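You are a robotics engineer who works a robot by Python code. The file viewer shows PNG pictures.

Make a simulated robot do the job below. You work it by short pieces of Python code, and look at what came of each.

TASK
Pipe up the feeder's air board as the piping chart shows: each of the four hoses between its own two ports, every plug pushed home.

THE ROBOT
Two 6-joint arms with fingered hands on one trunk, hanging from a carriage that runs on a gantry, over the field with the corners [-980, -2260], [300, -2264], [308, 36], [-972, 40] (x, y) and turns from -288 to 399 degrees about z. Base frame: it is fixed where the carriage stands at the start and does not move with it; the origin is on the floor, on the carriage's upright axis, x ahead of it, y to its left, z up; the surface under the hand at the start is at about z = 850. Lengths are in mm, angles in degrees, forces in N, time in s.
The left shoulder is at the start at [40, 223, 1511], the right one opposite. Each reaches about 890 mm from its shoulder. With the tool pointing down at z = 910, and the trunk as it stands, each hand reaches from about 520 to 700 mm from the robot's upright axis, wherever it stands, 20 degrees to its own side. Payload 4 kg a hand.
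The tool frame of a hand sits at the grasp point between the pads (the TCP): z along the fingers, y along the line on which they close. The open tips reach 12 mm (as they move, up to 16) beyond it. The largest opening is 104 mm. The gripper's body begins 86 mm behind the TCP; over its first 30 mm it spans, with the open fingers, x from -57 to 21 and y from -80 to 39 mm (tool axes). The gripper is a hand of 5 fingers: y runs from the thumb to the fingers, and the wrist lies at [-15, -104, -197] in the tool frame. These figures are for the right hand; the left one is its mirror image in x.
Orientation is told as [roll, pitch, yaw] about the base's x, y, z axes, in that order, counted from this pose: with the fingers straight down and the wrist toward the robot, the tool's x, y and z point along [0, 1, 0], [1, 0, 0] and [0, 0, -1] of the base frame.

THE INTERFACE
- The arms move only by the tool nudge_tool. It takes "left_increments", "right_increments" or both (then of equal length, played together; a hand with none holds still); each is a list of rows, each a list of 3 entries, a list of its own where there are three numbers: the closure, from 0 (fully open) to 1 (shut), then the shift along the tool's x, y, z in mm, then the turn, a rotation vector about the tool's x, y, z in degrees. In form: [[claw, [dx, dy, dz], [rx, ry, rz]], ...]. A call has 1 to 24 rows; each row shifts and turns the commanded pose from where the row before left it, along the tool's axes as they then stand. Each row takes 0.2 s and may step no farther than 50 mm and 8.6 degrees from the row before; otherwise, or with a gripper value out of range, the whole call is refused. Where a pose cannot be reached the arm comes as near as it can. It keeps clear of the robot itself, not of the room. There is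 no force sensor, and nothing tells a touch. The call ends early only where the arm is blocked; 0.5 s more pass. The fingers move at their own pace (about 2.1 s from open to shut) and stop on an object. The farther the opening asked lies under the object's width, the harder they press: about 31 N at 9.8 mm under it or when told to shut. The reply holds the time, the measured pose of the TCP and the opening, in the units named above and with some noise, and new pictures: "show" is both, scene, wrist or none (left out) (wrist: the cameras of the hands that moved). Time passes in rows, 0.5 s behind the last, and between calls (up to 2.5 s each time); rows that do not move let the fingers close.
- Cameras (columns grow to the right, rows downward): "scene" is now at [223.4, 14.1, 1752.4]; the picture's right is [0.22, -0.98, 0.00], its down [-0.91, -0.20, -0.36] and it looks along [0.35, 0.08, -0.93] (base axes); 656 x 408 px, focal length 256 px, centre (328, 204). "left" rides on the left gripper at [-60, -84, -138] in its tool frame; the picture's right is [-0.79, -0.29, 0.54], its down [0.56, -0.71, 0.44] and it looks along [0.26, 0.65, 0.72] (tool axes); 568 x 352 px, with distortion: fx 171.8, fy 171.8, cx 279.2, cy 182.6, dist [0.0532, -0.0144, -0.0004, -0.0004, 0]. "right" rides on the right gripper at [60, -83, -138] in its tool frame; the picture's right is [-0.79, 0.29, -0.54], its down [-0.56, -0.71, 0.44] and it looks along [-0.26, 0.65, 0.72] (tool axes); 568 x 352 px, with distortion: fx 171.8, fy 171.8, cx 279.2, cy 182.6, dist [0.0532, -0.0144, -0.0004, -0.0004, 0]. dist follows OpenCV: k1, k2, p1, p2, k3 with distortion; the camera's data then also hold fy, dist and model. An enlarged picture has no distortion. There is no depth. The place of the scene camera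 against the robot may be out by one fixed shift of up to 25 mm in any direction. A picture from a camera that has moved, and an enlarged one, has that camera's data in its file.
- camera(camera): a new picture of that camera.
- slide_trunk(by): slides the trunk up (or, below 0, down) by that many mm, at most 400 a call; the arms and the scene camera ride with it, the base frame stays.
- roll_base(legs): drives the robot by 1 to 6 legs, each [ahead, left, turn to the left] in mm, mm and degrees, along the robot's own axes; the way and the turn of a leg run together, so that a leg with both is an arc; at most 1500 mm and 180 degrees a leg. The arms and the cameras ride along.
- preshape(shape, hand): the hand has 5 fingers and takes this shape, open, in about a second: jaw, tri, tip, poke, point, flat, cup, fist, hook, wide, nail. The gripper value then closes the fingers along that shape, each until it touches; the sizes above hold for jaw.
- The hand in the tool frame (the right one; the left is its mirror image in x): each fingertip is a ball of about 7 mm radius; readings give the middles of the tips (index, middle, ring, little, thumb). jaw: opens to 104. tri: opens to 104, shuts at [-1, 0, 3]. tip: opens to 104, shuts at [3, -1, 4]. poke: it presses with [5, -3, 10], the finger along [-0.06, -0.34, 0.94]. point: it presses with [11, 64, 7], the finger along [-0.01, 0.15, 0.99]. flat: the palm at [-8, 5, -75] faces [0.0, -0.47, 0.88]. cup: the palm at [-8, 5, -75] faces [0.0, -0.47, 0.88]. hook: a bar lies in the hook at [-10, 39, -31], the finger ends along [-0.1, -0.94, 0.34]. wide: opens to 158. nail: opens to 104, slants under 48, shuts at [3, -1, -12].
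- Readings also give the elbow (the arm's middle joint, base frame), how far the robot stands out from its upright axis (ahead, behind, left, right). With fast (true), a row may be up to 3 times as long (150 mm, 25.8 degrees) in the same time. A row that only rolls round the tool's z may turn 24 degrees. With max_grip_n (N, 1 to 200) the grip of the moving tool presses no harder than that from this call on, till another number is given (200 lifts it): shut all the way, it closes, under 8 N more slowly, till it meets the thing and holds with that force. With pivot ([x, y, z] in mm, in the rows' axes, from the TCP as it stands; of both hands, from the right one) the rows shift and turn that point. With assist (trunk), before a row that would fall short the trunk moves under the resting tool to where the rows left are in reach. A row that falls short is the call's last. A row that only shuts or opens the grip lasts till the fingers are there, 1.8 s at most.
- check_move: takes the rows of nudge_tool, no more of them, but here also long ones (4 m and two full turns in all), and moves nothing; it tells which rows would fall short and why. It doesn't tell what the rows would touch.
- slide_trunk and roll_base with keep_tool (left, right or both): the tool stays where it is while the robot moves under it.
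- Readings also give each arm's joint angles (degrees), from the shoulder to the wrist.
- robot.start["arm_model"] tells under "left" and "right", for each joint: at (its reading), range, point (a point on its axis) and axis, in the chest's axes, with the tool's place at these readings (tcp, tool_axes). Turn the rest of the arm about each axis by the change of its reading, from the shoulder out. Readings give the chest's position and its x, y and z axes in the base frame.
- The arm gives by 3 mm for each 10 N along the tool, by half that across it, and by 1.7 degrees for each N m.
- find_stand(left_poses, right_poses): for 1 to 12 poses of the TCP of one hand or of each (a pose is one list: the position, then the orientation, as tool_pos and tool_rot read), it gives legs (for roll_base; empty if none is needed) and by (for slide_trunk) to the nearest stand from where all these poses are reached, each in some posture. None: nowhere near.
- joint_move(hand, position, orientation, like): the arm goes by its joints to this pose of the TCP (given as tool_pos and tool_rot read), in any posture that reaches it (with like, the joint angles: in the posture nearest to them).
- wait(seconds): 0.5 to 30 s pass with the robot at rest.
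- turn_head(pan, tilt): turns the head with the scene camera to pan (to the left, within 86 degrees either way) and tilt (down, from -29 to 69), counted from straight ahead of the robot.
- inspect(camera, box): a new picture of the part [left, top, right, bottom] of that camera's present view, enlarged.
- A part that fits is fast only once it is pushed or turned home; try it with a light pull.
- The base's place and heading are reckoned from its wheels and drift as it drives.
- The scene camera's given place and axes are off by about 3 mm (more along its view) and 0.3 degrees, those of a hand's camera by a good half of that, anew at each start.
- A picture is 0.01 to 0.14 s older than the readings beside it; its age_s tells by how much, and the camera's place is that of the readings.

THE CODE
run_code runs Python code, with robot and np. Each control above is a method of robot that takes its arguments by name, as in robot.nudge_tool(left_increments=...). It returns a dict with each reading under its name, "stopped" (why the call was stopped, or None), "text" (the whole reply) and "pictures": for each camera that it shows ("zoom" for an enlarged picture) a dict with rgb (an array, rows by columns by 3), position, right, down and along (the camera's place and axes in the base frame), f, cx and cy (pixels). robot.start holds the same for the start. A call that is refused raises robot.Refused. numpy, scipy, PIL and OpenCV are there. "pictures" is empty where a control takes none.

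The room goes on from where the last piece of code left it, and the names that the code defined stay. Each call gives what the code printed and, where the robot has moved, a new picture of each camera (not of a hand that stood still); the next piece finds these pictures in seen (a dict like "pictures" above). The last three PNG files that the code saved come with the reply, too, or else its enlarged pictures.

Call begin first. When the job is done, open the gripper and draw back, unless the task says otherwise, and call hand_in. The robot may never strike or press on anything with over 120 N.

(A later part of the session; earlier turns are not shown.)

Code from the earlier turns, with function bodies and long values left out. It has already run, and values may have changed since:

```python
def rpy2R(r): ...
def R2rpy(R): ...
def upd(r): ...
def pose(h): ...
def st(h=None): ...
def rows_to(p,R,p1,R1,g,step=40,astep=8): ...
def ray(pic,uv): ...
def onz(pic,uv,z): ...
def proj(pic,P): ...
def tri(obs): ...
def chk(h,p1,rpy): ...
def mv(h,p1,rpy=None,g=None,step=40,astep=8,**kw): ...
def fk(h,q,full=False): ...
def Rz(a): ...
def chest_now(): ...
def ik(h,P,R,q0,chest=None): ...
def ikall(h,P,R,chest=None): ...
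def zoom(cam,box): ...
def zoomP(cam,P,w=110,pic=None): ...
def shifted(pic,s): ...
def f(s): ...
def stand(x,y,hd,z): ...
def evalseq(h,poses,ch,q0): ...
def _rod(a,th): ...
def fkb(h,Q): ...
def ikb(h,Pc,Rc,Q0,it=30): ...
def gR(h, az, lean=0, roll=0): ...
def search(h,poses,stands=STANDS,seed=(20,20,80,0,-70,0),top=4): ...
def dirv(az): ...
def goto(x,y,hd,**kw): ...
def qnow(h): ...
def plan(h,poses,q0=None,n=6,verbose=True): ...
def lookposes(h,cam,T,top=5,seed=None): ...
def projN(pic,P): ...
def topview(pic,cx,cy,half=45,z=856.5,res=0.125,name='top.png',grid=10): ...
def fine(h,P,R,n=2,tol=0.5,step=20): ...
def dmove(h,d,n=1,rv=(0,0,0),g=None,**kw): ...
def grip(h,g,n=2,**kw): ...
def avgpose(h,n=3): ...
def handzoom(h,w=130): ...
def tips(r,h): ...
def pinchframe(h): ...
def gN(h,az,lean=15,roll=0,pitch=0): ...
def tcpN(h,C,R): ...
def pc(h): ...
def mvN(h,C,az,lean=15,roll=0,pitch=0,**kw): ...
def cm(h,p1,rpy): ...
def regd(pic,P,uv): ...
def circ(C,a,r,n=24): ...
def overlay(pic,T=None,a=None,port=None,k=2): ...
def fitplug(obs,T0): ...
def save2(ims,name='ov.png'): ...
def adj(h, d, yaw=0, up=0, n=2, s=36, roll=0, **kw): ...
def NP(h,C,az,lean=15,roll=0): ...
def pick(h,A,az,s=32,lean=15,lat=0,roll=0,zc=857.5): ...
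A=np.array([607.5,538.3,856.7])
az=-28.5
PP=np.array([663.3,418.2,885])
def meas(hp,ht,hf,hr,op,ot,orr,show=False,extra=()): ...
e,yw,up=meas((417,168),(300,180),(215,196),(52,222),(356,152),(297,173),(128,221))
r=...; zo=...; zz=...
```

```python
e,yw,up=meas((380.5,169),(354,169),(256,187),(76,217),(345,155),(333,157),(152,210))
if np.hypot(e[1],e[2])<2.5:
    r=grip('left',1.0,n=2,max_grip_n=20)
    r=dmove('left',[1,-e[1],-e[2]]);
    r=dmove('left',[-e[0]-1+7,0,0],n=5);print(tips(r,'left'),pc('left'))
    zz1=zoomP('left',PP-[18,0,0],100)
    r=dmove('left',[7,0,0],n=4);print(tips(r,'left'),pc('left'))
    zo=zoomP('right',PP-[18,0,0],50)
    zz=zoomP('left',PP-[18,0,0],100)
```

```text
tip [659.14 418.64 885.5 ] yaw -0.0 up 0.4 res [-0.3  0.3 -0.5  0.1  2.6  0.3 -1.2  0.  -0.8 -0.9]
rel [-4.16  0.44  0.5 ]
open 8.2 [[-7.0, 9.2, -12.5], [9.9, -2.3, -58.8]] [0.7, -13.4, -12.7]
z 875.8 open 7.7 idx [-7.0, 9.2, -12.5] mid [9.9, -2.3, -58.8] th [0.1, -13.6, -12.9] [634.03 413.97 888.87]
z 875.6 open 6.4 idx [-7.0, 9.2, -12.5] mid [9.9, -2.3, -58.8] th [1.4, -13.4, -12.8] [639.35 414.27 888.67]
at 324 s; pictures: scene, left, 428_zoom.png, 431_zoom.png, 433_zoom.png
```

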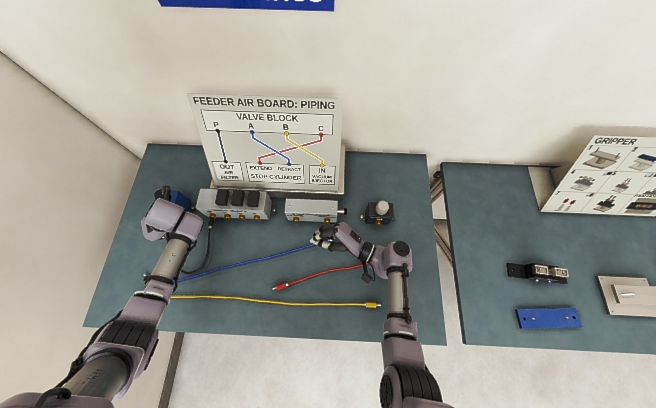

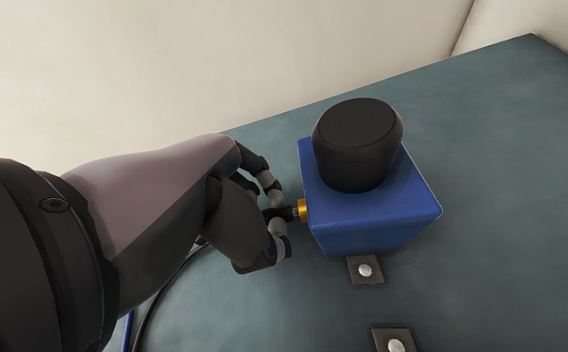

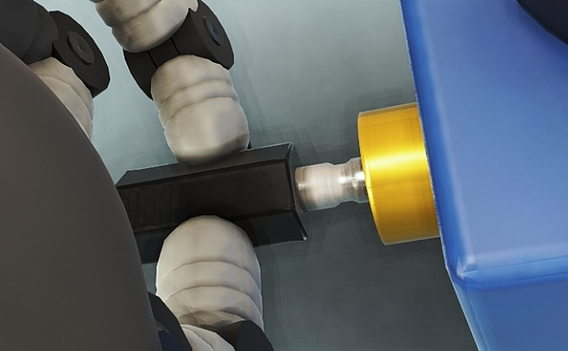

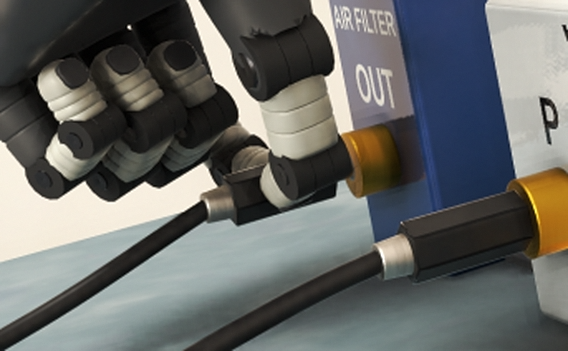

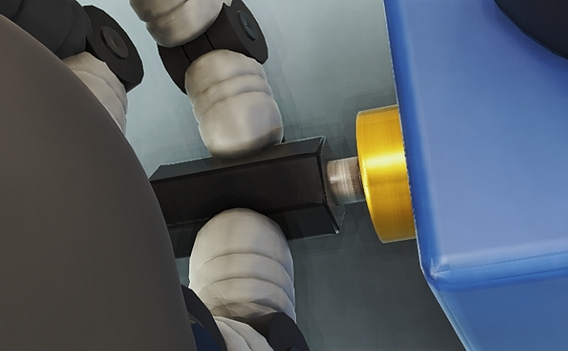

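```python
r=grip('left',0.79,n=2,max_grip_n=200)
r=dmove('left',[-27.5,0.5,-5.5],n=6);print(tips(r,'left'),pc('left'))
zz=zoomP('left',PP-[30,0,0],110)
zo=zoomP('right',PP-[30,0,0],50)
```

```text
open 22.5 [[-6.6, 17.1, -11.3], [9.9, -3.3, -48.3]] [0.0, -18.3, -13.3]
z 870.8 open 22.5 idx [-6.6, 17.1, -11.3] mid [9.9, -3.3, -48.3] th [0.0, -18.3, -13.3] [615.58 413.18 883.87]
at 329 s; pictures: scene, left, 438_zoom.png, 440_zoom.png
```

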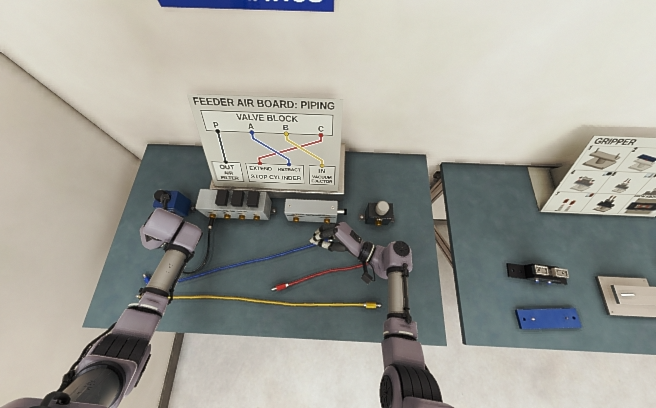

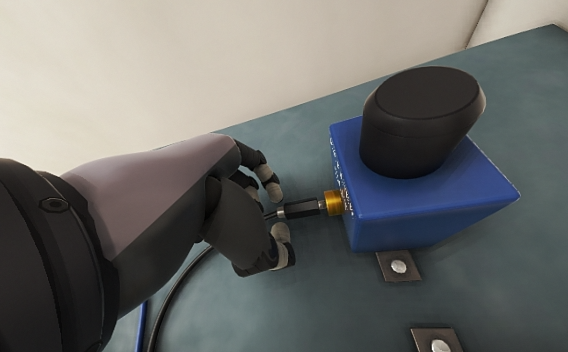

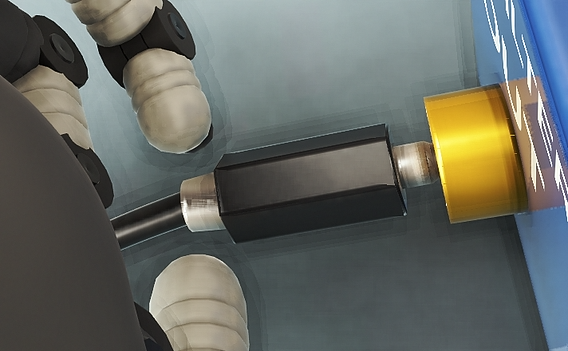

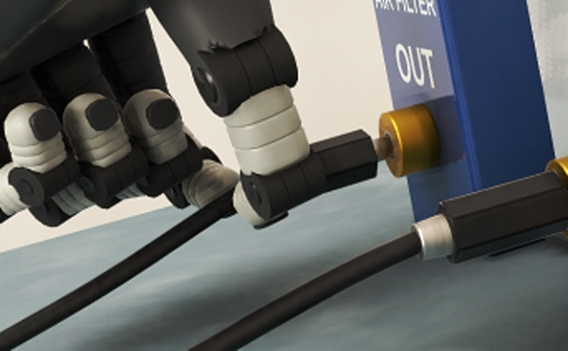

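```python
r=grip('left',1.0,n=3,max_grip_n=12);print(tips(r,'left'),pc('left'))
r=grip('left',1.0,n=2,max_grip_n=25)
r=dmove('left',[2,0,4.0],n=2);print(tips(r,'left'),pc('left'))
zz1=zoomP('left',PP-[25,0,0],110)
r=dmove('left',[8,0,1.5],n=4);print(tips(r,'left'),pc('left'))
r=dmove('left',[7,0,1.0],n=4);print(tips(r,'left'),pc('left'))
zz=zoomP('left',PP-[25,0,0],110)
zo=zoomP('right',PP-[25,0,0],50)
```

```text
open 0.4 [[-5.9, 5.2, -11.6], [11.0, -4.2, -52.9]] [-0.7, -11.1, -12.5]
z 870.6 open 0.4 idx [-5.9, 5.2, -11.6] mid [11.0, -4.2, -52.9] th [-0.7, -11.1, -12.5] [615.81 413.13 883.68]
open 0.4 [[-5.6, 3.9, -11.8], [9.7, -3.0, -58.3]] [-0.7, -11.1, -12.5]
z 873.4 open 0.4 idx [-5.5, 4.7, -12.4] mid [10.4, -2.2, -59.4] th [-0.7, -11.1, -12.5] [615.6  413.6  886.48]
z 873.8 open 1.5 idx [-5.5, 4.7, -12.4] mid [10.4, -2.2, -59.4] th [-0.7, -11.1, -12.5] [619.25 414.6  886.87]
z 874.2 open 1.1 idx [-5.5, 4.7, -12.4] mid [10.4, -2.2, -59.4] th [-0.7, -11.1, -12.5] [622.5  413.29 887.27]
at 338 s; pictures: scene, right, left, 446_zoom.png, 450_zoom.png, 452_zoom.png
```

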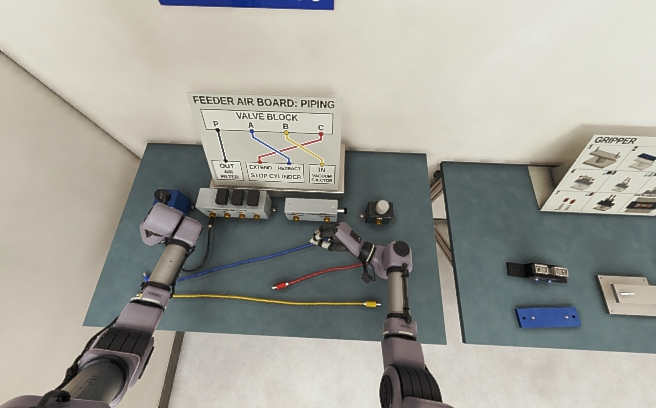

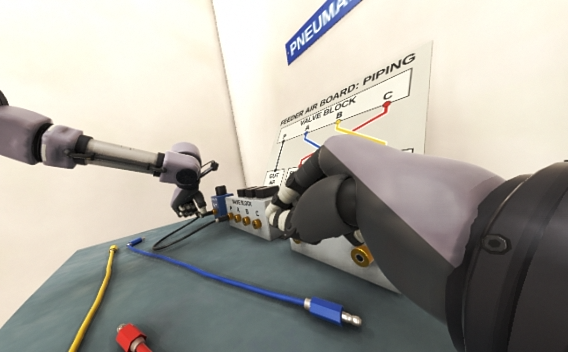

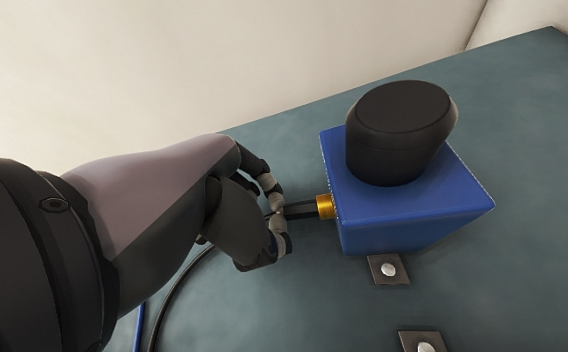

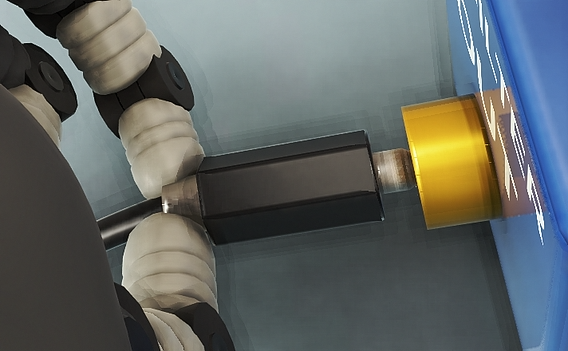

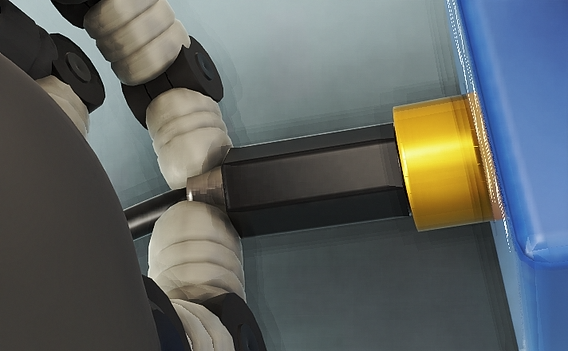

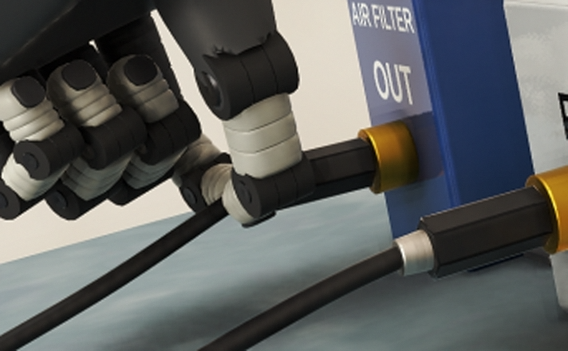

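```python
def finish(h,back=10,dz=-2):
    r=dmove(h,[-back,0,dz],n=5);print(tips(r,h),pc(h))
    r=grip(h,1.0,n=2,max_grip_n=8)
    r=dmove(h,[-7,0,0],n=3);print(tips(r,h),pc(h))
    z=zoomP(h,PP-[25,0,0],110)
    r=grip(h,0.76,n=2,max_grip_n=200)
    r=dmove(h,[-8,0,45],n=4);print(tips(r,h),pc(h))
    return zoomP(h,PP-[25,0,0],110)
zz=finish('left')
r=dmove('left',[-60,-20,80],n=4)
zs=zoomP('scene',[480,380,857],170)
```

```text
z 873.5 open 1.0 idx [-6.1, 3.5, -12.3] mid [10.4, -2.2, -59.4] th [-0.7, -11.1, -12.5] [622.38 414.7  886.58]
open 0.0 [[-6.2, 5.7, -11.6], [10.4, -2.2, -59.4]] [-1.8, -11.2, -12.7]
z 876.0 open 0.0 idx [-6.2, 5.7, -11.6] mid [9.8, -2.7, -58.0] th [0.2, -11.8, -11.3] [619.46 414.59 889.08]
open 25.1 [[-8.0, 19.4, -12.4], [10.6, -4.0, -47.5]] [-1.0, -19.9, -13.1]
z 920.7 open 25.1 idx [-8.0, 19.4, -12.4] mid [10.6, -4.0, -47.5] th [-1.0, -19.9, -13.1] [606.88 412.8  933.78]
at 348 s; pictures: scene, right, left, 458_zoom.png, 462_zoom.png, 465_zoom.png
```

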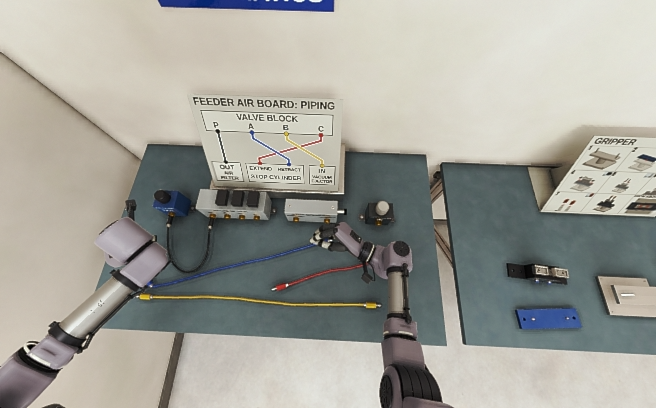

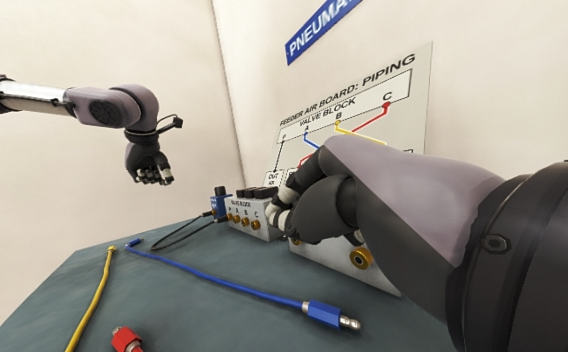

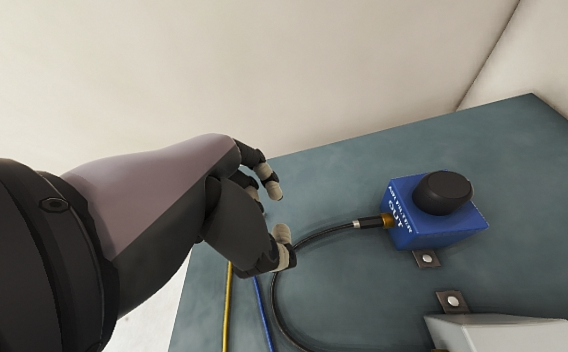

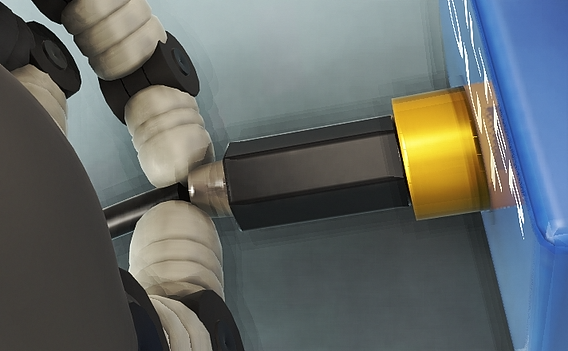

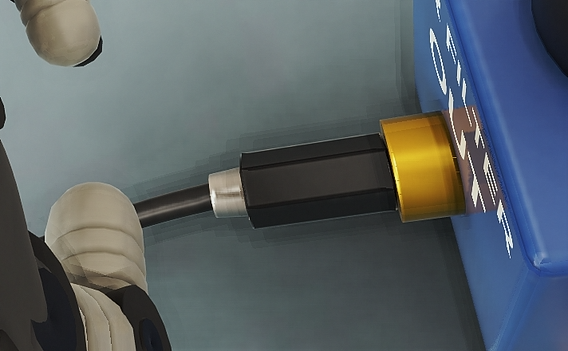

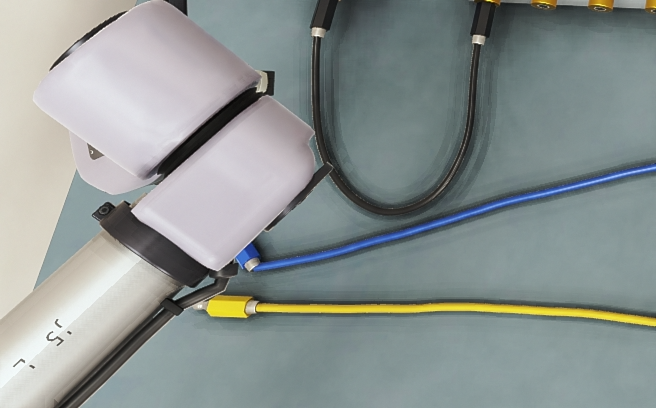

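```python
r=mvN('left',[500,330,1000],20)
zs=zoomP('scene',[440,440,857],110)
ST=np.array([(x,y,hd,z) for x in (100,150,200,250,290) for y in (-110,-200,-280,-350) for hd in (-20,-10,0,10,20) for z in (1350,1400,1470)],float)
M,QS=search('left',[NP('left',[648,227,885],0,15,-10),NP('left',[580,227,885],0,15,-10),NP('left',[520,380,915],20),NP('left',[440,445,900],45),NP('left',[440,445,858],45)],ST,top=10)
plan('left',[NP('left',[440,445,900],45),NP('left',[440,445,858],45),NP('left',[520,380,915],20),NP('left',[580,227,885],0,15,-10),NP('left',[648,227,885],0,15,-10)])
```

```text
[ 290. -350.   10. 1400.] 35.1 [[3, 15, 79, -30, -73, 108], [-9, 20, 91, -26, -74, 111], [-7, 45, 81, 9, -78, 122], [-2, 48, 64, 16, -80, 135], [4, 42, 51, 10, -73, 132]]
    [ 250. -350.   10. 1400.] 34.6 [[10, 13, 71, -33, -71, 108], [-2, 17, 84, -28, -74, 109], [3, 39, 74, 4, -79, 117], [8, 43, 56, 9, -80, 131], [15, 38, 41, 3, -71, 129]]
    [ 200. -350.    0. 1400.] 33.9 [[8, 22, 70, -25, -74, 114], [-6, 26, 84, -20, -77, 118], [-7, 49, 74, 15, -77, 128], [-2, 51, 55, 21, -79, 138], [8, 45, 40, 13, -70, 134]]
    [ 100. -350.  -10. 1350.] 29.9 [[13, 31, 65, -15, -80, 116], [-3, 37, 83, -9, -85, 122], [-9, 59, 71, 28, -80, 132], [-3, 59, 52, 32, -82, 140], [10, 52, 35, 21, -74, 134]]
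    [ 290. -350.   10. 1350.] 29.3 [[2, 17, 89, -27, -81, 103], [-10, 23, 100, -22, -82, 108], [-12, 53, 90, 17, -84, 127], [-10, 56, 75, 25, -86, 140], [-3, 49, 66, 17, -81, 135]]
    [ 150. -350.    0. 1350.] 28.7 [[17, 21, 68, -25, -79, 109], [3, 26, 84, -20, -84, 112], [4, 48, 72, 13, -85, 122], [8, 51, 56, 18, -86, 134], [15, 46, 43, 11, -78, 132]]
    [ 290. -280.   10. 1470.] 28.7 [[2, 6, 69, -43, -66, 117], [-9, 8, 80, -40, -66, 118], [-7, 32, 79, -4, -76, 125], [-5, 38, 65, 7, -78, 141], [1, 33, 51, 1, -70, 139]]
    [ 150. -350.  -10. 1400.] 28.3 [[4, 31, 68, -15, -76, 122], [-11, 35, 83, -10, -79, 128], [-19, 58, 72, 28, -72, 138], [-12, 57, 52, 34, -74, 144], [5, 49, 31, 22, -65, 135]]
    [ 200. -350.    0. 1350.] 27.8 [[6, 24, 80, -21, -83, 111], [-8, 30, 94, -16, -86, 116], [-14, 58, 84, 24, -82, 133], [-11, 60, 69, 32, -84, 144], [-3, 52, 58, 23, -80, 139]]
    [ 290. -350.   20. 1400.] 27.8 [[13, 5, 69, -40, -67, 101], [2, 9, 83, -35, -69, 100], [12, 29, 71, -7, -78, 107], [19, 34, 52, -3, -79, 123], [24, 31, 37, -8, -69, 124]]
  plan [438.48 445.3  886.93] [-27.  38.  92.  16. -94. 172.] margin 0.5 elbow [ 198.  326. 1216.] wrist [ 486.  345. 1081.]
  plan [438.48 445.3  844.93] [-22.  32.  81.  10. -88. 167.] margin 1.3 elbow [ 211.  294. 1189.] wrist [ 486.  345. 1039.]
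  plan [518.75 380.91 901.93] [-20.  27.  95.  -5. -93. 147.] margin 7.5 elbow [ 213.  268. 1172.] wrist [ 520.  270. 1096.]
  plan [579.13 230.54 872.35] [ -8.  -0.  80. -46. -82. 131.] margin 22.7 elbow [ 241.  103. 1126.] wrist [ 542.   94. 1045.]
  plan [647.13 230.54 872.35] [  3.   1.  68. -45. -81. 132.] margin 23.0 elbow [ 309.   99. 1129.] wrist [ 610.   94. 1045.]
at 351 s; pictures: scene, left, 469_zoom.png
```

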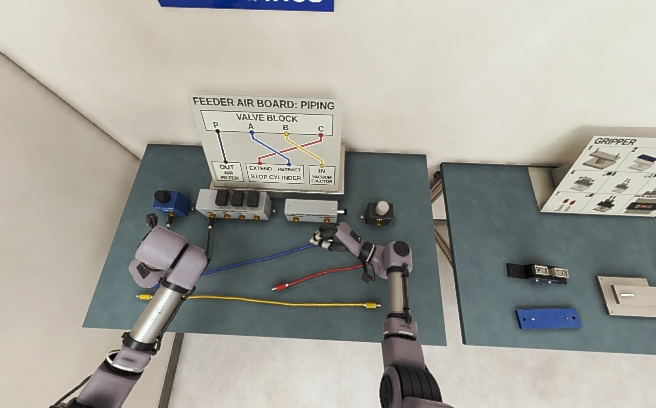

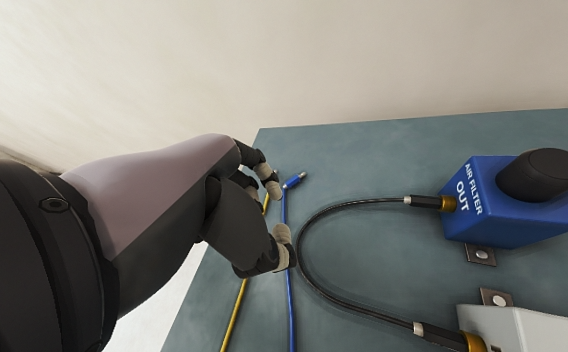

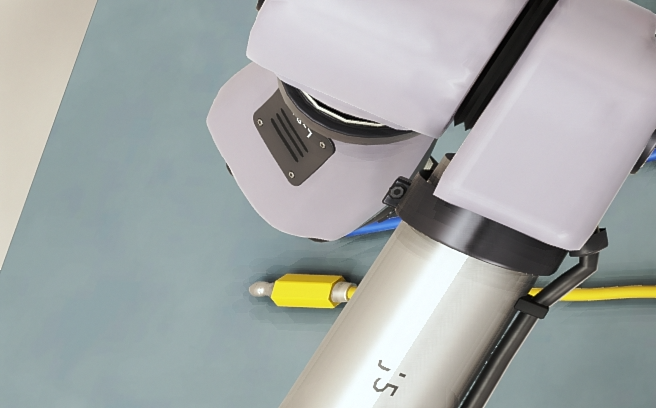

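```python
pic=seen['left'];A=onz(pic,(305.5,173),856.7);B=onz(pic,(283,188),856.7);d=A-B;az=np.degrees(np.arctan2(d[1],d[0]));print(A,B,az)
if cm('right',[560,-230,1100],[45,-30,12]): r=mv('right',[560,-230,1100],[45,-30,12])
else: r=dmove('right',[-20,-60,120],n=5)
r=dmove('left',[0,30,60],n=3);st()
r=goto(230,-350,5)
r=upd(robot.slide_trunk(by=-65));st()
C=A-32*dirv(az)
plan('left',[NP('left',[C[0],C[1],905],az),NP('left',[C[0],C[1],858],az),NP('left',[520,380,915],20),NP('left',[580,227,885],0,15,-10),NP('left',[648,227,885],0,15,-10)])
for cam in ([480,-480,1000],[500,-440,1010]):
    print(cam);L=lookposes('right',np.array(cam,float),[645,200,885],top=4)
```

```text
[468.03 471.92 856.7 ] [429.01 433.01 856.7 ] 44.92325178635585
every row is in reach
left [497.0, 361.3, 1048.0] [-14.4, 3.9, 125.6] open 25.1 J [-34.8, 53.2, 0.0, 129.1, 21.1, -111.9, 168.8] elb [213.8, 390.3, 1284.9]
right [558.8, -229.8, 1100.5] [44.8, -30.3, 12.3] open 0.0 J [-14.1, -0.1, 0.0, 125.3, 66.0, -64.6, -22.0] elb [130.4, -328.5, 1128.7]
base [178.9, -111.9, -9.9] chest [180.7, -111.5, 1471.2] t 355.9
left [415.2, 187.0, 1049.7] [-14.4, 3.9, 140.4] open 25.1 J [-34.5, 53.1, 0.0, 129.0, 21.1, -112.0, 168.5] elb [133.4, 138.7, 1282.1]
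right [625.9, -367.5, 1101.4] [44.7, -30.2, 27.2] open 0.0 J [-14.1, -0.1, 0.0, 125.4, 65.9, -64.6, -21.9] elb [234.4, -573.2, 1128.3]
base [232.0, -348.7, 4.9] chest [230.5, -349.0, 1471.2] t 358.9
left [414.9, 186.4, 983.8] [-14.4, 3.8, 140.5] open 25.1 J [-34.6, 53.2, 0.0, 129.1, 21.2, -112.0, 168.7] elb [135.9, 143.9, 1217.4]
right [626.4, -366.3, 1036.5] [44.7, -30.2, 27.2] open 0.0 J [-14.0, -0.1, 0.0, 125.5, 65.8, -64.7, -21.8] elb [235.0, -572.1, 1065.7]
base [232.0, -348.7, 5.0] chest [230.2, -349.9, 1405.5] t 360.4
  plan [443.85 449.63 891.93] [  5.  47.  54.  15. -79. 134.] margin -3.4 elbow [ 278.  130. 1173.] wrist [ 491.  349. 1086.]
  plan [443.85 449.63 844.93] [ 14.  41.  36.   7. -68. 131.] margin 33.8 elbow [ 325.  109. 1161.] wrist [ 491.  349. 1039.]
  plan [518.75 380.91 901.93] [ -3.  44.  74.   9. -78. 123.] margin 37.1 elbow [ 249.  115. 1156.] wrist [ 520.  270. 1096.]
  plan [579.13 230.54 872.35] [ -5.  21.  84. -25. -75. 114.] margin 36.3 elbow [ 244.    1. 1084.] wrist [ 542.   94. 1045.]
  plan [647.13 230.54 872.35] [  8.  17.  71. -29. -72. 112.] margin 40.3 elbow [ 318.  -15. 1085.] wrist [ 610.   94. 1045.]
[480, -480, 1000]
0 [ 615. -374.  995.] [  8. -59.  51.] (-0.8, 0) [-21.   7. 115. 100. -50. -85.] 29 elb [ 200. -616. 1075.] wr [ 512. -572. 1007.]
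1 [ 578. -339. 1011.] [ 21. -65.  57.] (-0.5, 0.3) [-16.   5. 109. 108. -68. -83.] 28 elb [ 228. -606. 1068.] wr [ 538. -558.  993.]
2 [ 584. -344.  994.] [ 47. -57.  32.] (-0.5, 0.3) [-16.   5. 106. 109. -63. -73.] 28 elb [ 226. -606. 1068.] wr [ 531. -560.  974.]
3 [ 615. -379.  968.] [ 29. -50.  32.] (-0.8, 0) [-21.   5. 113.  94. -48. -70.] 28 elb [ 198. -608. 1075.] wr [ 508. -574.  993.]
[500, -440, 1010]
0 [ 602. -302. 1001.] [ 44. -56.  36.] (-0.5, 0.3) [-13.  -3. 106.  97. -66. -69.] 20 elb [ 241. -555. 1064.] wr [ 552. -520.  987.]
1 [ 604. -306.  983.] [ 59. -45.  21.] (-0.5, 0.3) [-14.  -3. 104.  96. -61. -57.] 20 elb [ 234. -554. 1065.] wr [ 540. -520.  970.]
2 [ 595. -297. 1018.] [ 18. -64.  61.] (-0.5, 0.3) [-12.  -3. 108.  97. -71. -79.] 20 elb [ 244. -552. 1064.] wr [ 559. -518. 1005.]
3 [ 627. -325. 1029.] [-22. -60.  81.] (-0.8, 0) [-17.  -4. 118.  91. -59. -94.] 19 elb [ 214. -554. 1069.] wr [ 534. -529. 1033.]
at 360 s; pictures: scene, right, left
```

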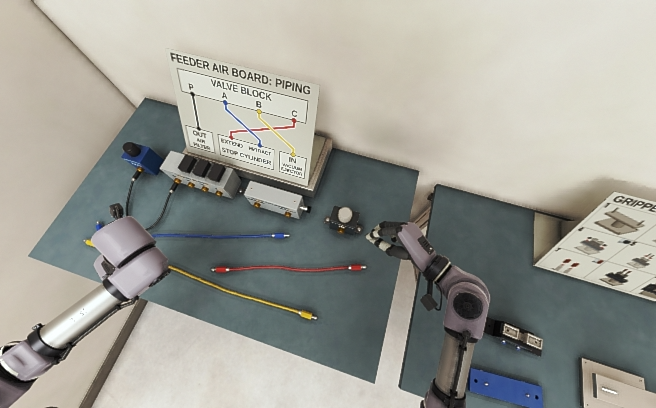

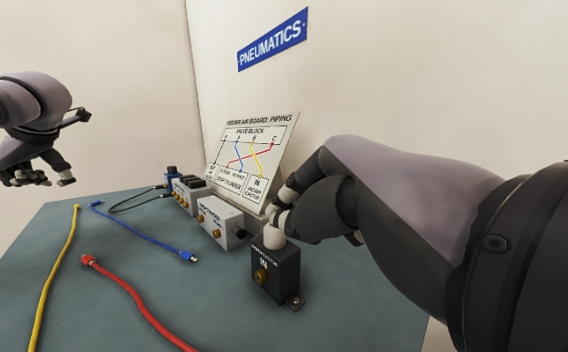

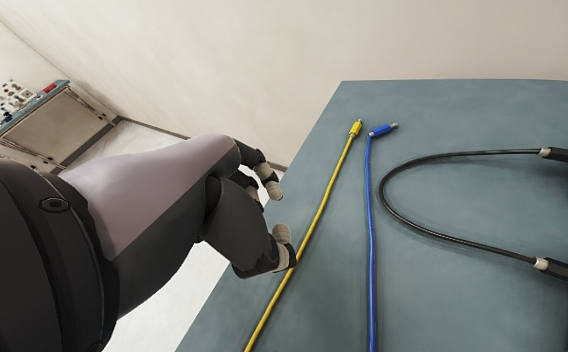

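```python
LN=10
m=plan('left',[NP('left',[480,260,960],20,LN),NP('left',[C[0]-4,C[1]-4,905],az,LN)])
if m>3:
    r=mvN('left',[480,260,960],20,LN);r=mvN('left',[C[0]-4,C[1]-4,905],az,LN,step=30);print(pc('left'))
if cm('right',[570,-335,975],[58,-46,24]): r=mv('right',[570,-335,975],[58,-46,24],step=20)
zz=zoomP('left',A-25*dirv(az),130)
topview(zz,C[0],C[1],half=55,res=0.15)
```

```text
plan [477.68 260.53 947.06] [ -19.   47.  107.   13. -101.  136.] margin 4.1 elbow [ 180.  121. 1173.] wrist [ 495.  155. 1144.]
  plan [439.05 444.83 892.06] [  8.  46.  50.  14. -82. 128.] margin 17.4 elbow [ 294.  129. 1174.] wrist [ 499.  357. 1089.]
[441.69 446.91 905.55]
every row is in reach
at 367 s; pictures: scene, right, left, top.png
```

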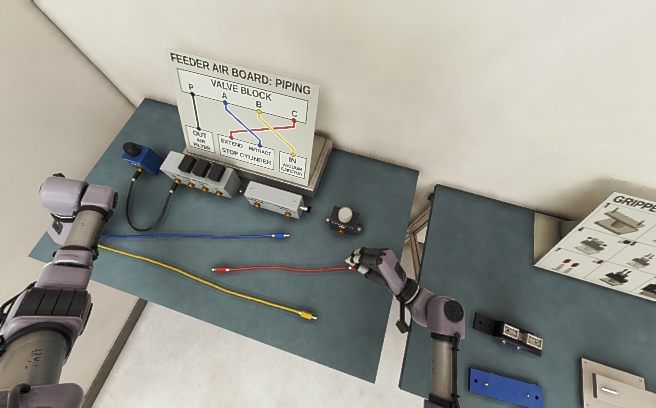

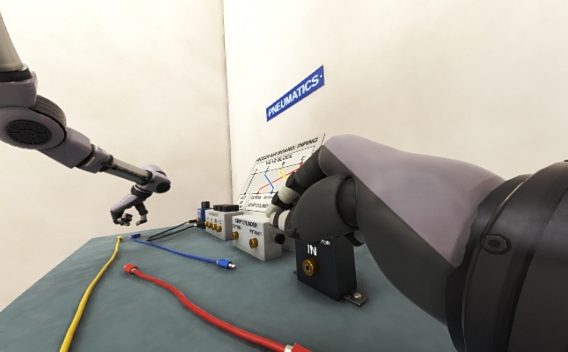

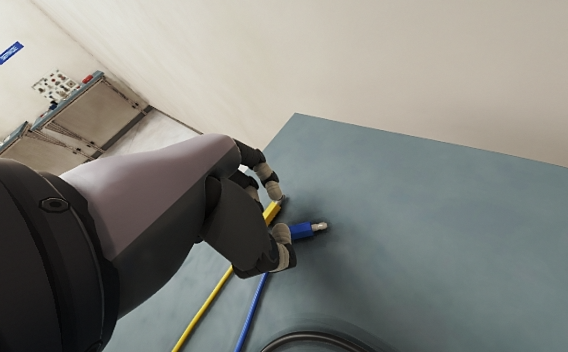

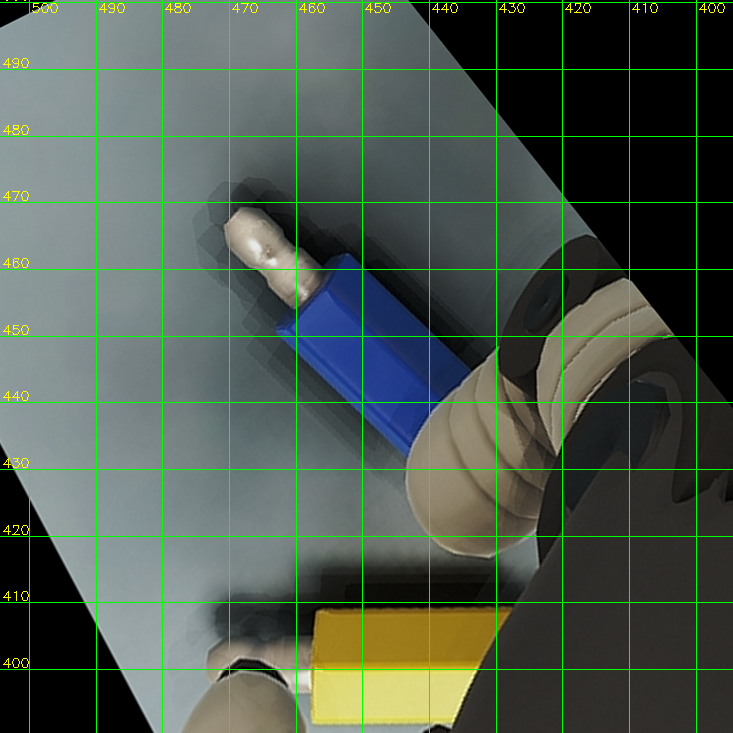

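```python
A=np.array([467.5,469,856.7]);az=47
zz=pick('left',A,az,s=32.5,lean=LN,lat=1.0)
```

```text
[442.65 446.13 863.73]
[444.94 447.01 858.54]
open 11.1 [[-6.4, 10.2, -11.7], [10.0, -4.0, -53.3]] [1.1, -14.6, -12.6]
z 845.7 open 11.1 idx [-6.4, 10.2, -11.7] mid [10.0, -4.0, -53.3] th [1.1, -14.6, -12.6] [445.14 447.11 858.64]
z 869.4 open 10.5 idx [-6.4, 10.2, -11.7] mid [9.9, -3.4, -57.1] th [1.1, -14.6, -12.6]
open 7.2 [[-6.8, 9.5, -11.9], [9.8, -2.8, -57.6]] [0.1, -13.7, -13.2]
z 869.6 open 7.2 idx [-6.8, 9.5, -11.9] mid [9.8, -2.8, -57.6] th [0.1, -13.7, -13.2]
at 377 s; pictures: scene, left, 488_zoom.png, 493_zoom.png
```

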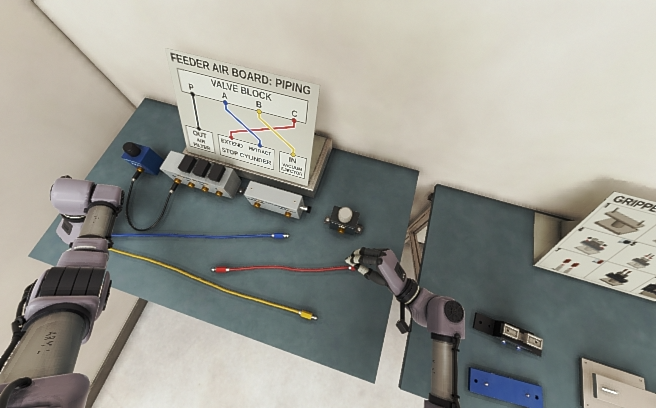

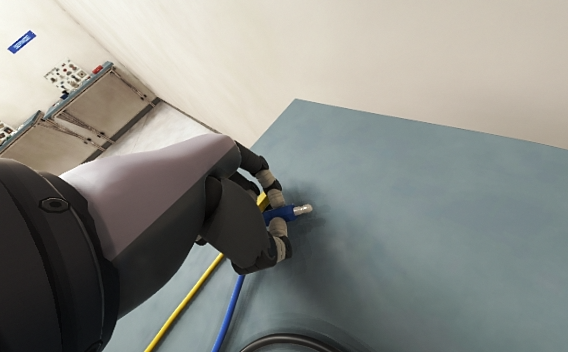

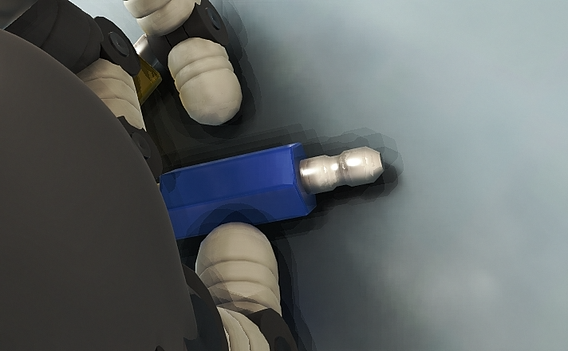

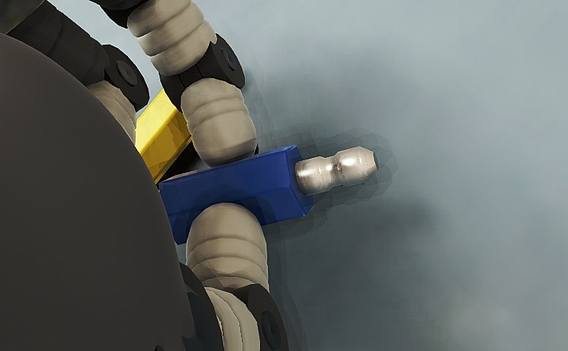

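```python
r=mvN('left',[470,440,940],30,LN,step=12,astep=4)
r=mvN('left',[560,390,950],5,LN,step=12,astep=4)
r=mvN('left',[590,320,950],0,LN,step=12,astep=4);print(tips(r,'left'))
zz=zoomP('left',pc('left')+[12,0,0],130)
```

```text
z 937.2 open 7.1 idx [-6.8, 9.5, -11.9] mid [9.5, -2.5, -59.2] th [0.4, -12.1, -13.2]
at 385 s; pictures: scene, left, 499_zoom.png
```

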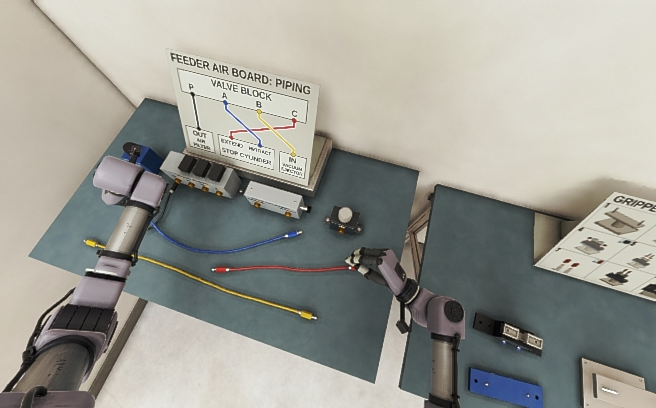

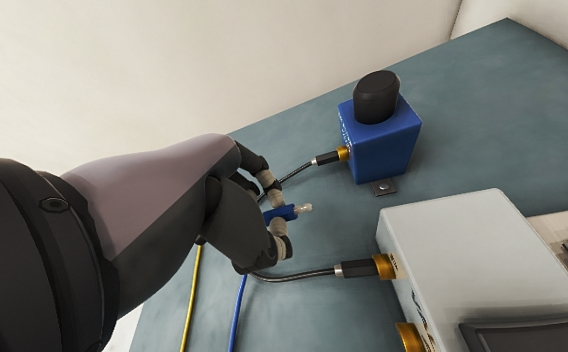

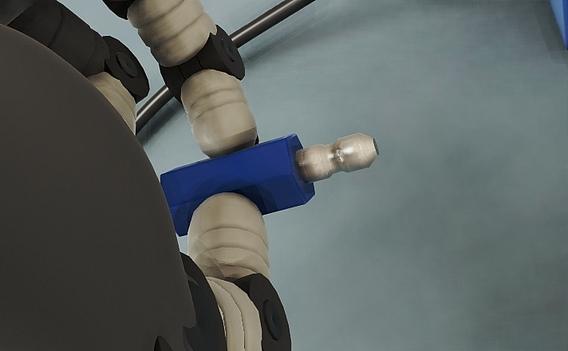

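```python
r=mvN('left',[595,227,940],0,LN,-8,step=12,astep=4)
r=mvN('left',[603,226,886],0,LN,-8,step=10,astep=4);print(tips(r,'left'),pc('left'))
PP=np.array([663.3,227.2,885])
zo=zoomP('right',PP-[30,0,0],50)
zz=zoomP('left',PP-[28,0,0],120)
```

```text
z 871.7 open 7.5 idx [-6.8, 9.5, -11.9] mid [9.5, -2.5, -59.2] th [-1.3, -14.1, -13.0] [601.36 227.36 884.33]
at 392 s; pictures: scene, left, 504_zoom.png, 506_zoom.png
```

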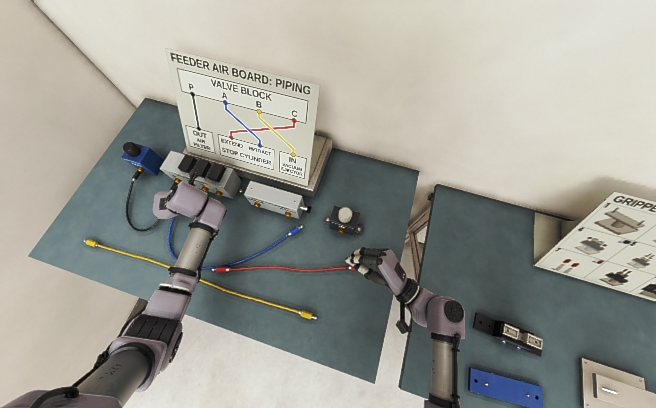

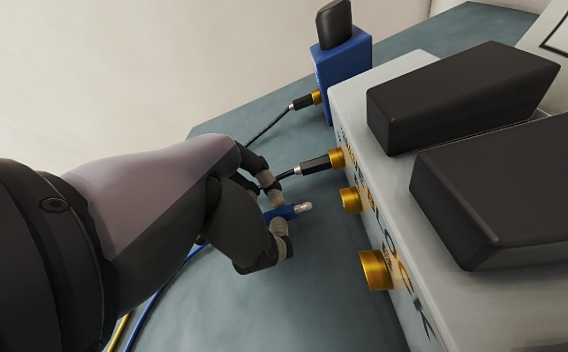

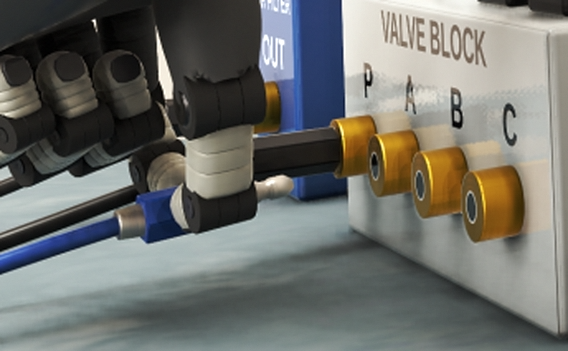

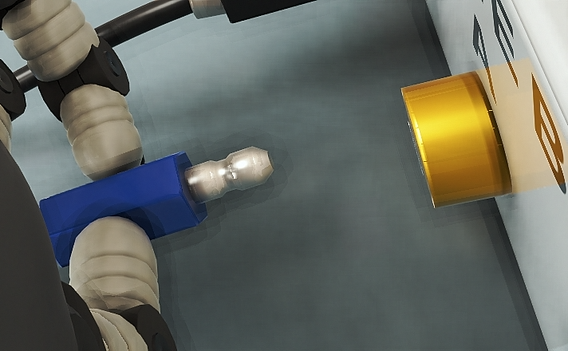

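```python
e,yw,up=meas((418.5,148),(269,162),(190,186),(52,231),(376,163),(291,184),(119,222),show=True)
```

```text
tip [637.55 233.45 881.52] yaw 4.8 up 2.5 res [ 0.3 -0.4  0.2  0.4  0.4  0.2  0.1 -0.1 -0.9 -0.3]
rel [-25.75   6.25  -3.48]
at 392 s; pictures: ov.png
```

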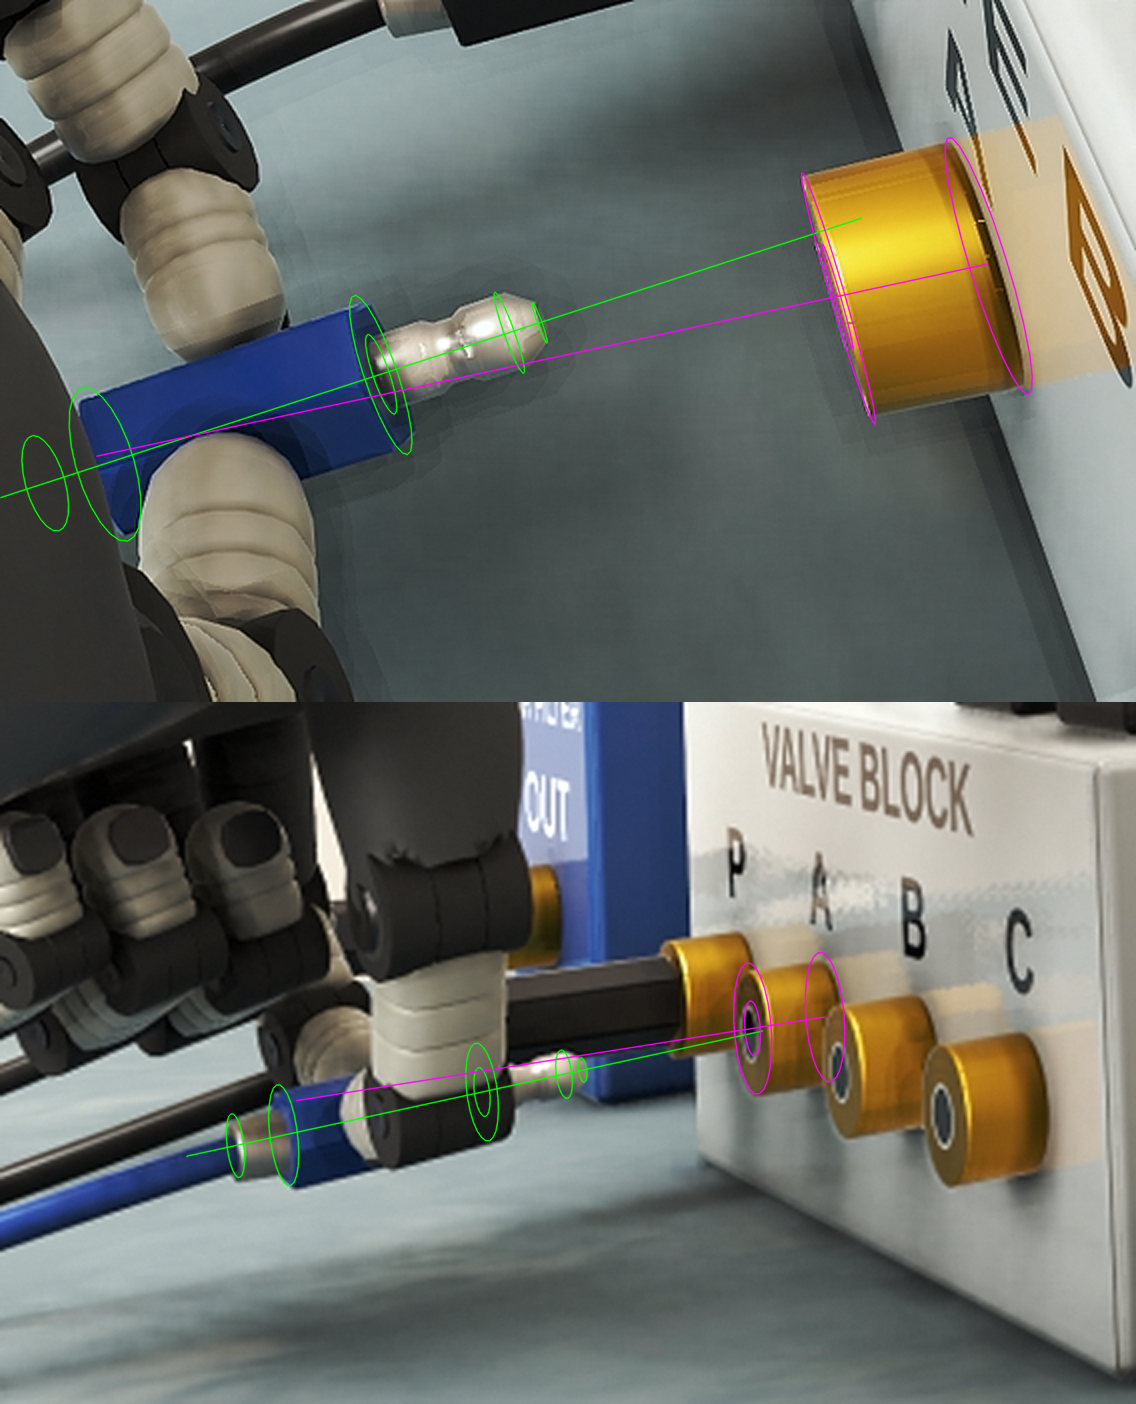

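```python
r=grip('left',1.0,n=2,max_grip_n=18)
r=adj('left',[-e[0]-5,-e[1],-e[2]],yaw=-yw*0.9,up=-up*0.9,n=5,s=33);print(pc('left'))
zo=zoomP('right',PP-[18,0,0],45)
zz=zoomP('left',PP-[18,0,0],100)
```

```text
open 7.1 [[-6.8, 9.5, -11.9], [9.5, -2.5, -59.2]] [0.3, -12.6, -12.7]
[623.24 221.93 890.55]
at 396 s; pictures: scene, left, 511_zoom.png, 513_zoom.png
```

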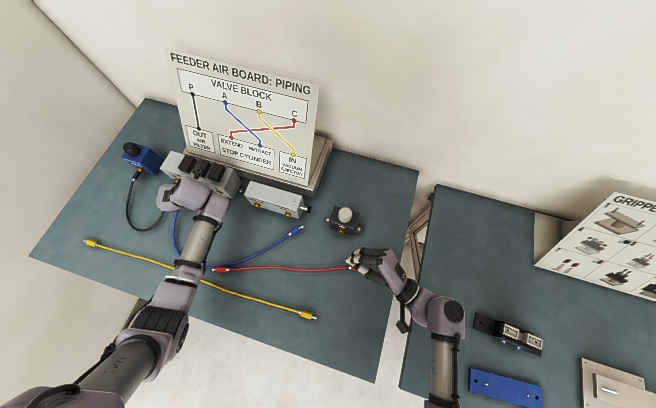

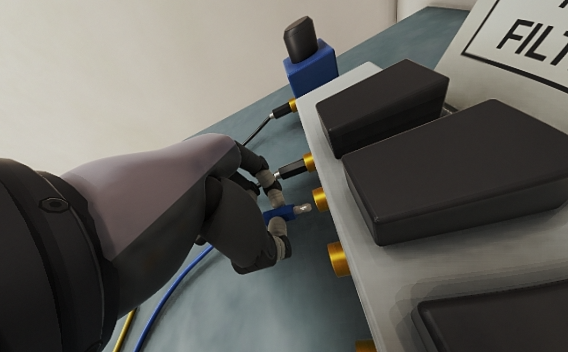

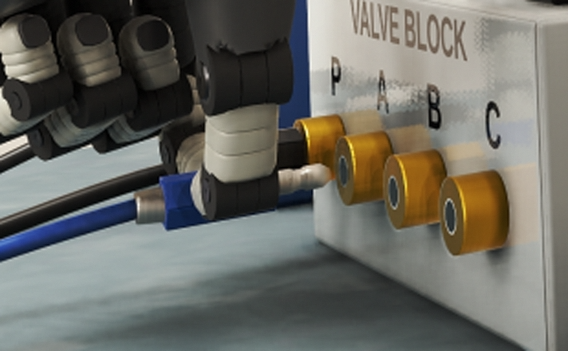

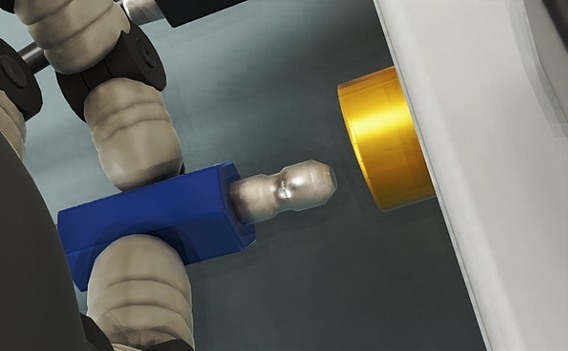

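```python
print(zz['position'])
e,yw,up=meas((361,148.5),(332,178),(235,205),(70,251),(344,169),(330,173),(139,207))
r=adj('left',[-e[0]-3,-e[1],-e[2]],yaw=-yw*0.8,up=-up*0.8,n=3,s=33);print(pc('left'))
zo=zoomP('right',PP-[18,0,0],45)
zz=zoomP('left',PP-[18,0,0],100)
```

```text
[ 675.9  137.3 1016.3]
tip [657.78 223.37 885.37] yaw -2.9 up 1.3 res [ 0.1 -0.   0.7  0.1  1.5  0.4 -0.7 -0.4 -1.7 -0.9]
rel [-5.52 -3.83  0.37]
[624.44 225.49 890.31]
at 400 s; pictures: scene, left, 517_zoom.png, 519_zoom.png
```

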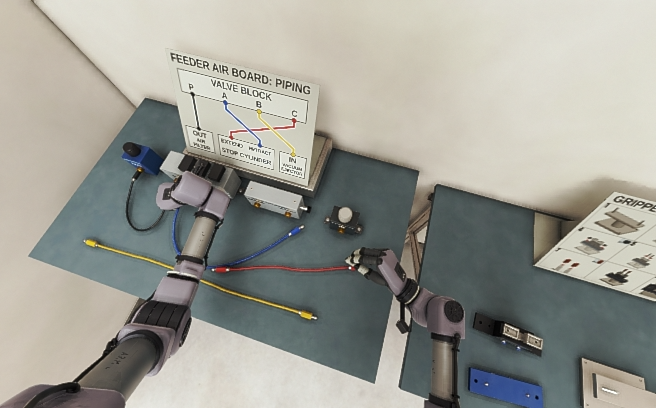

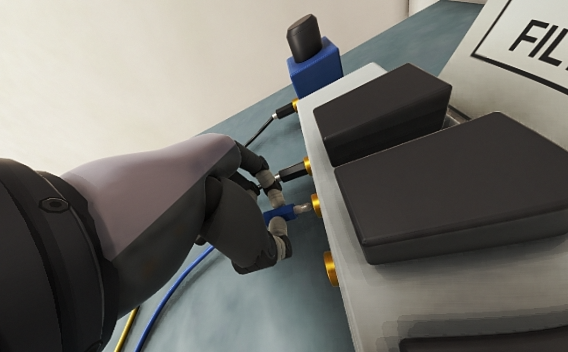

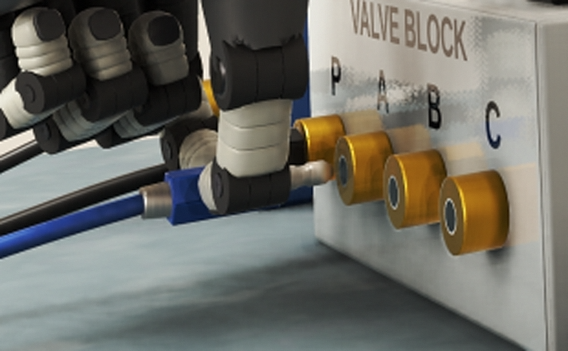

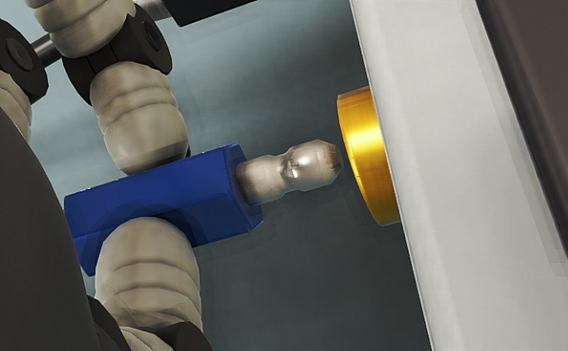

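```python
def feed(h,e,first=7,second=7):
    r=dmove(h,[1,-e[1],-e[2]]);
    r=dmove(h,[-e[0]-1+first,0,0],n=5);print(tips(r,h),pc(h))
    z1=zoomP(h,PP-[18,0,0],100)
    r=dmove(h,[second,0,0],n=4);print(tips(r,h),pc(h))
    o=zoomP('right' if h=='left' else 'left',PP-[18,0,0],45)
    return zoomP(h,PP-[18,0,0],100),o
e,yw,up=meas((359.5,160.5),(338,158),(241,186),(76,234),(344,169),(331,170),(143,202))
if np.hypot(e[1],e[2])<2.5: zz,zo=feed('left',e*[1,0.8,0.8])
```

```text
tip [659.97 228.81 885.04] yaw -0.3 up 0.4 res [-0.5 -0.   0.2  0.1  1.   0.2  0.1  0.  -0.8 -0.6]
rel [-3.33  1.61  0.04]
z 878.4 open 6.9 idx [-7.4, 9.1, -12.2] mid [9.5, -2.5, -59.2] th [0.2, -13.0, -13.8] [633.63 223.79 890.89]
z 877.1 open 6.8 idx [-7.4, 9.1, -12.2] mid [9.5, -2.5, -59.2] th [0.2, -13.0, -13.8] [638.13 224.39 889.59]
at 406 s; pictures: scene, left, 524_zoom.png, 527_zoom.png, 529_zoom.png
```

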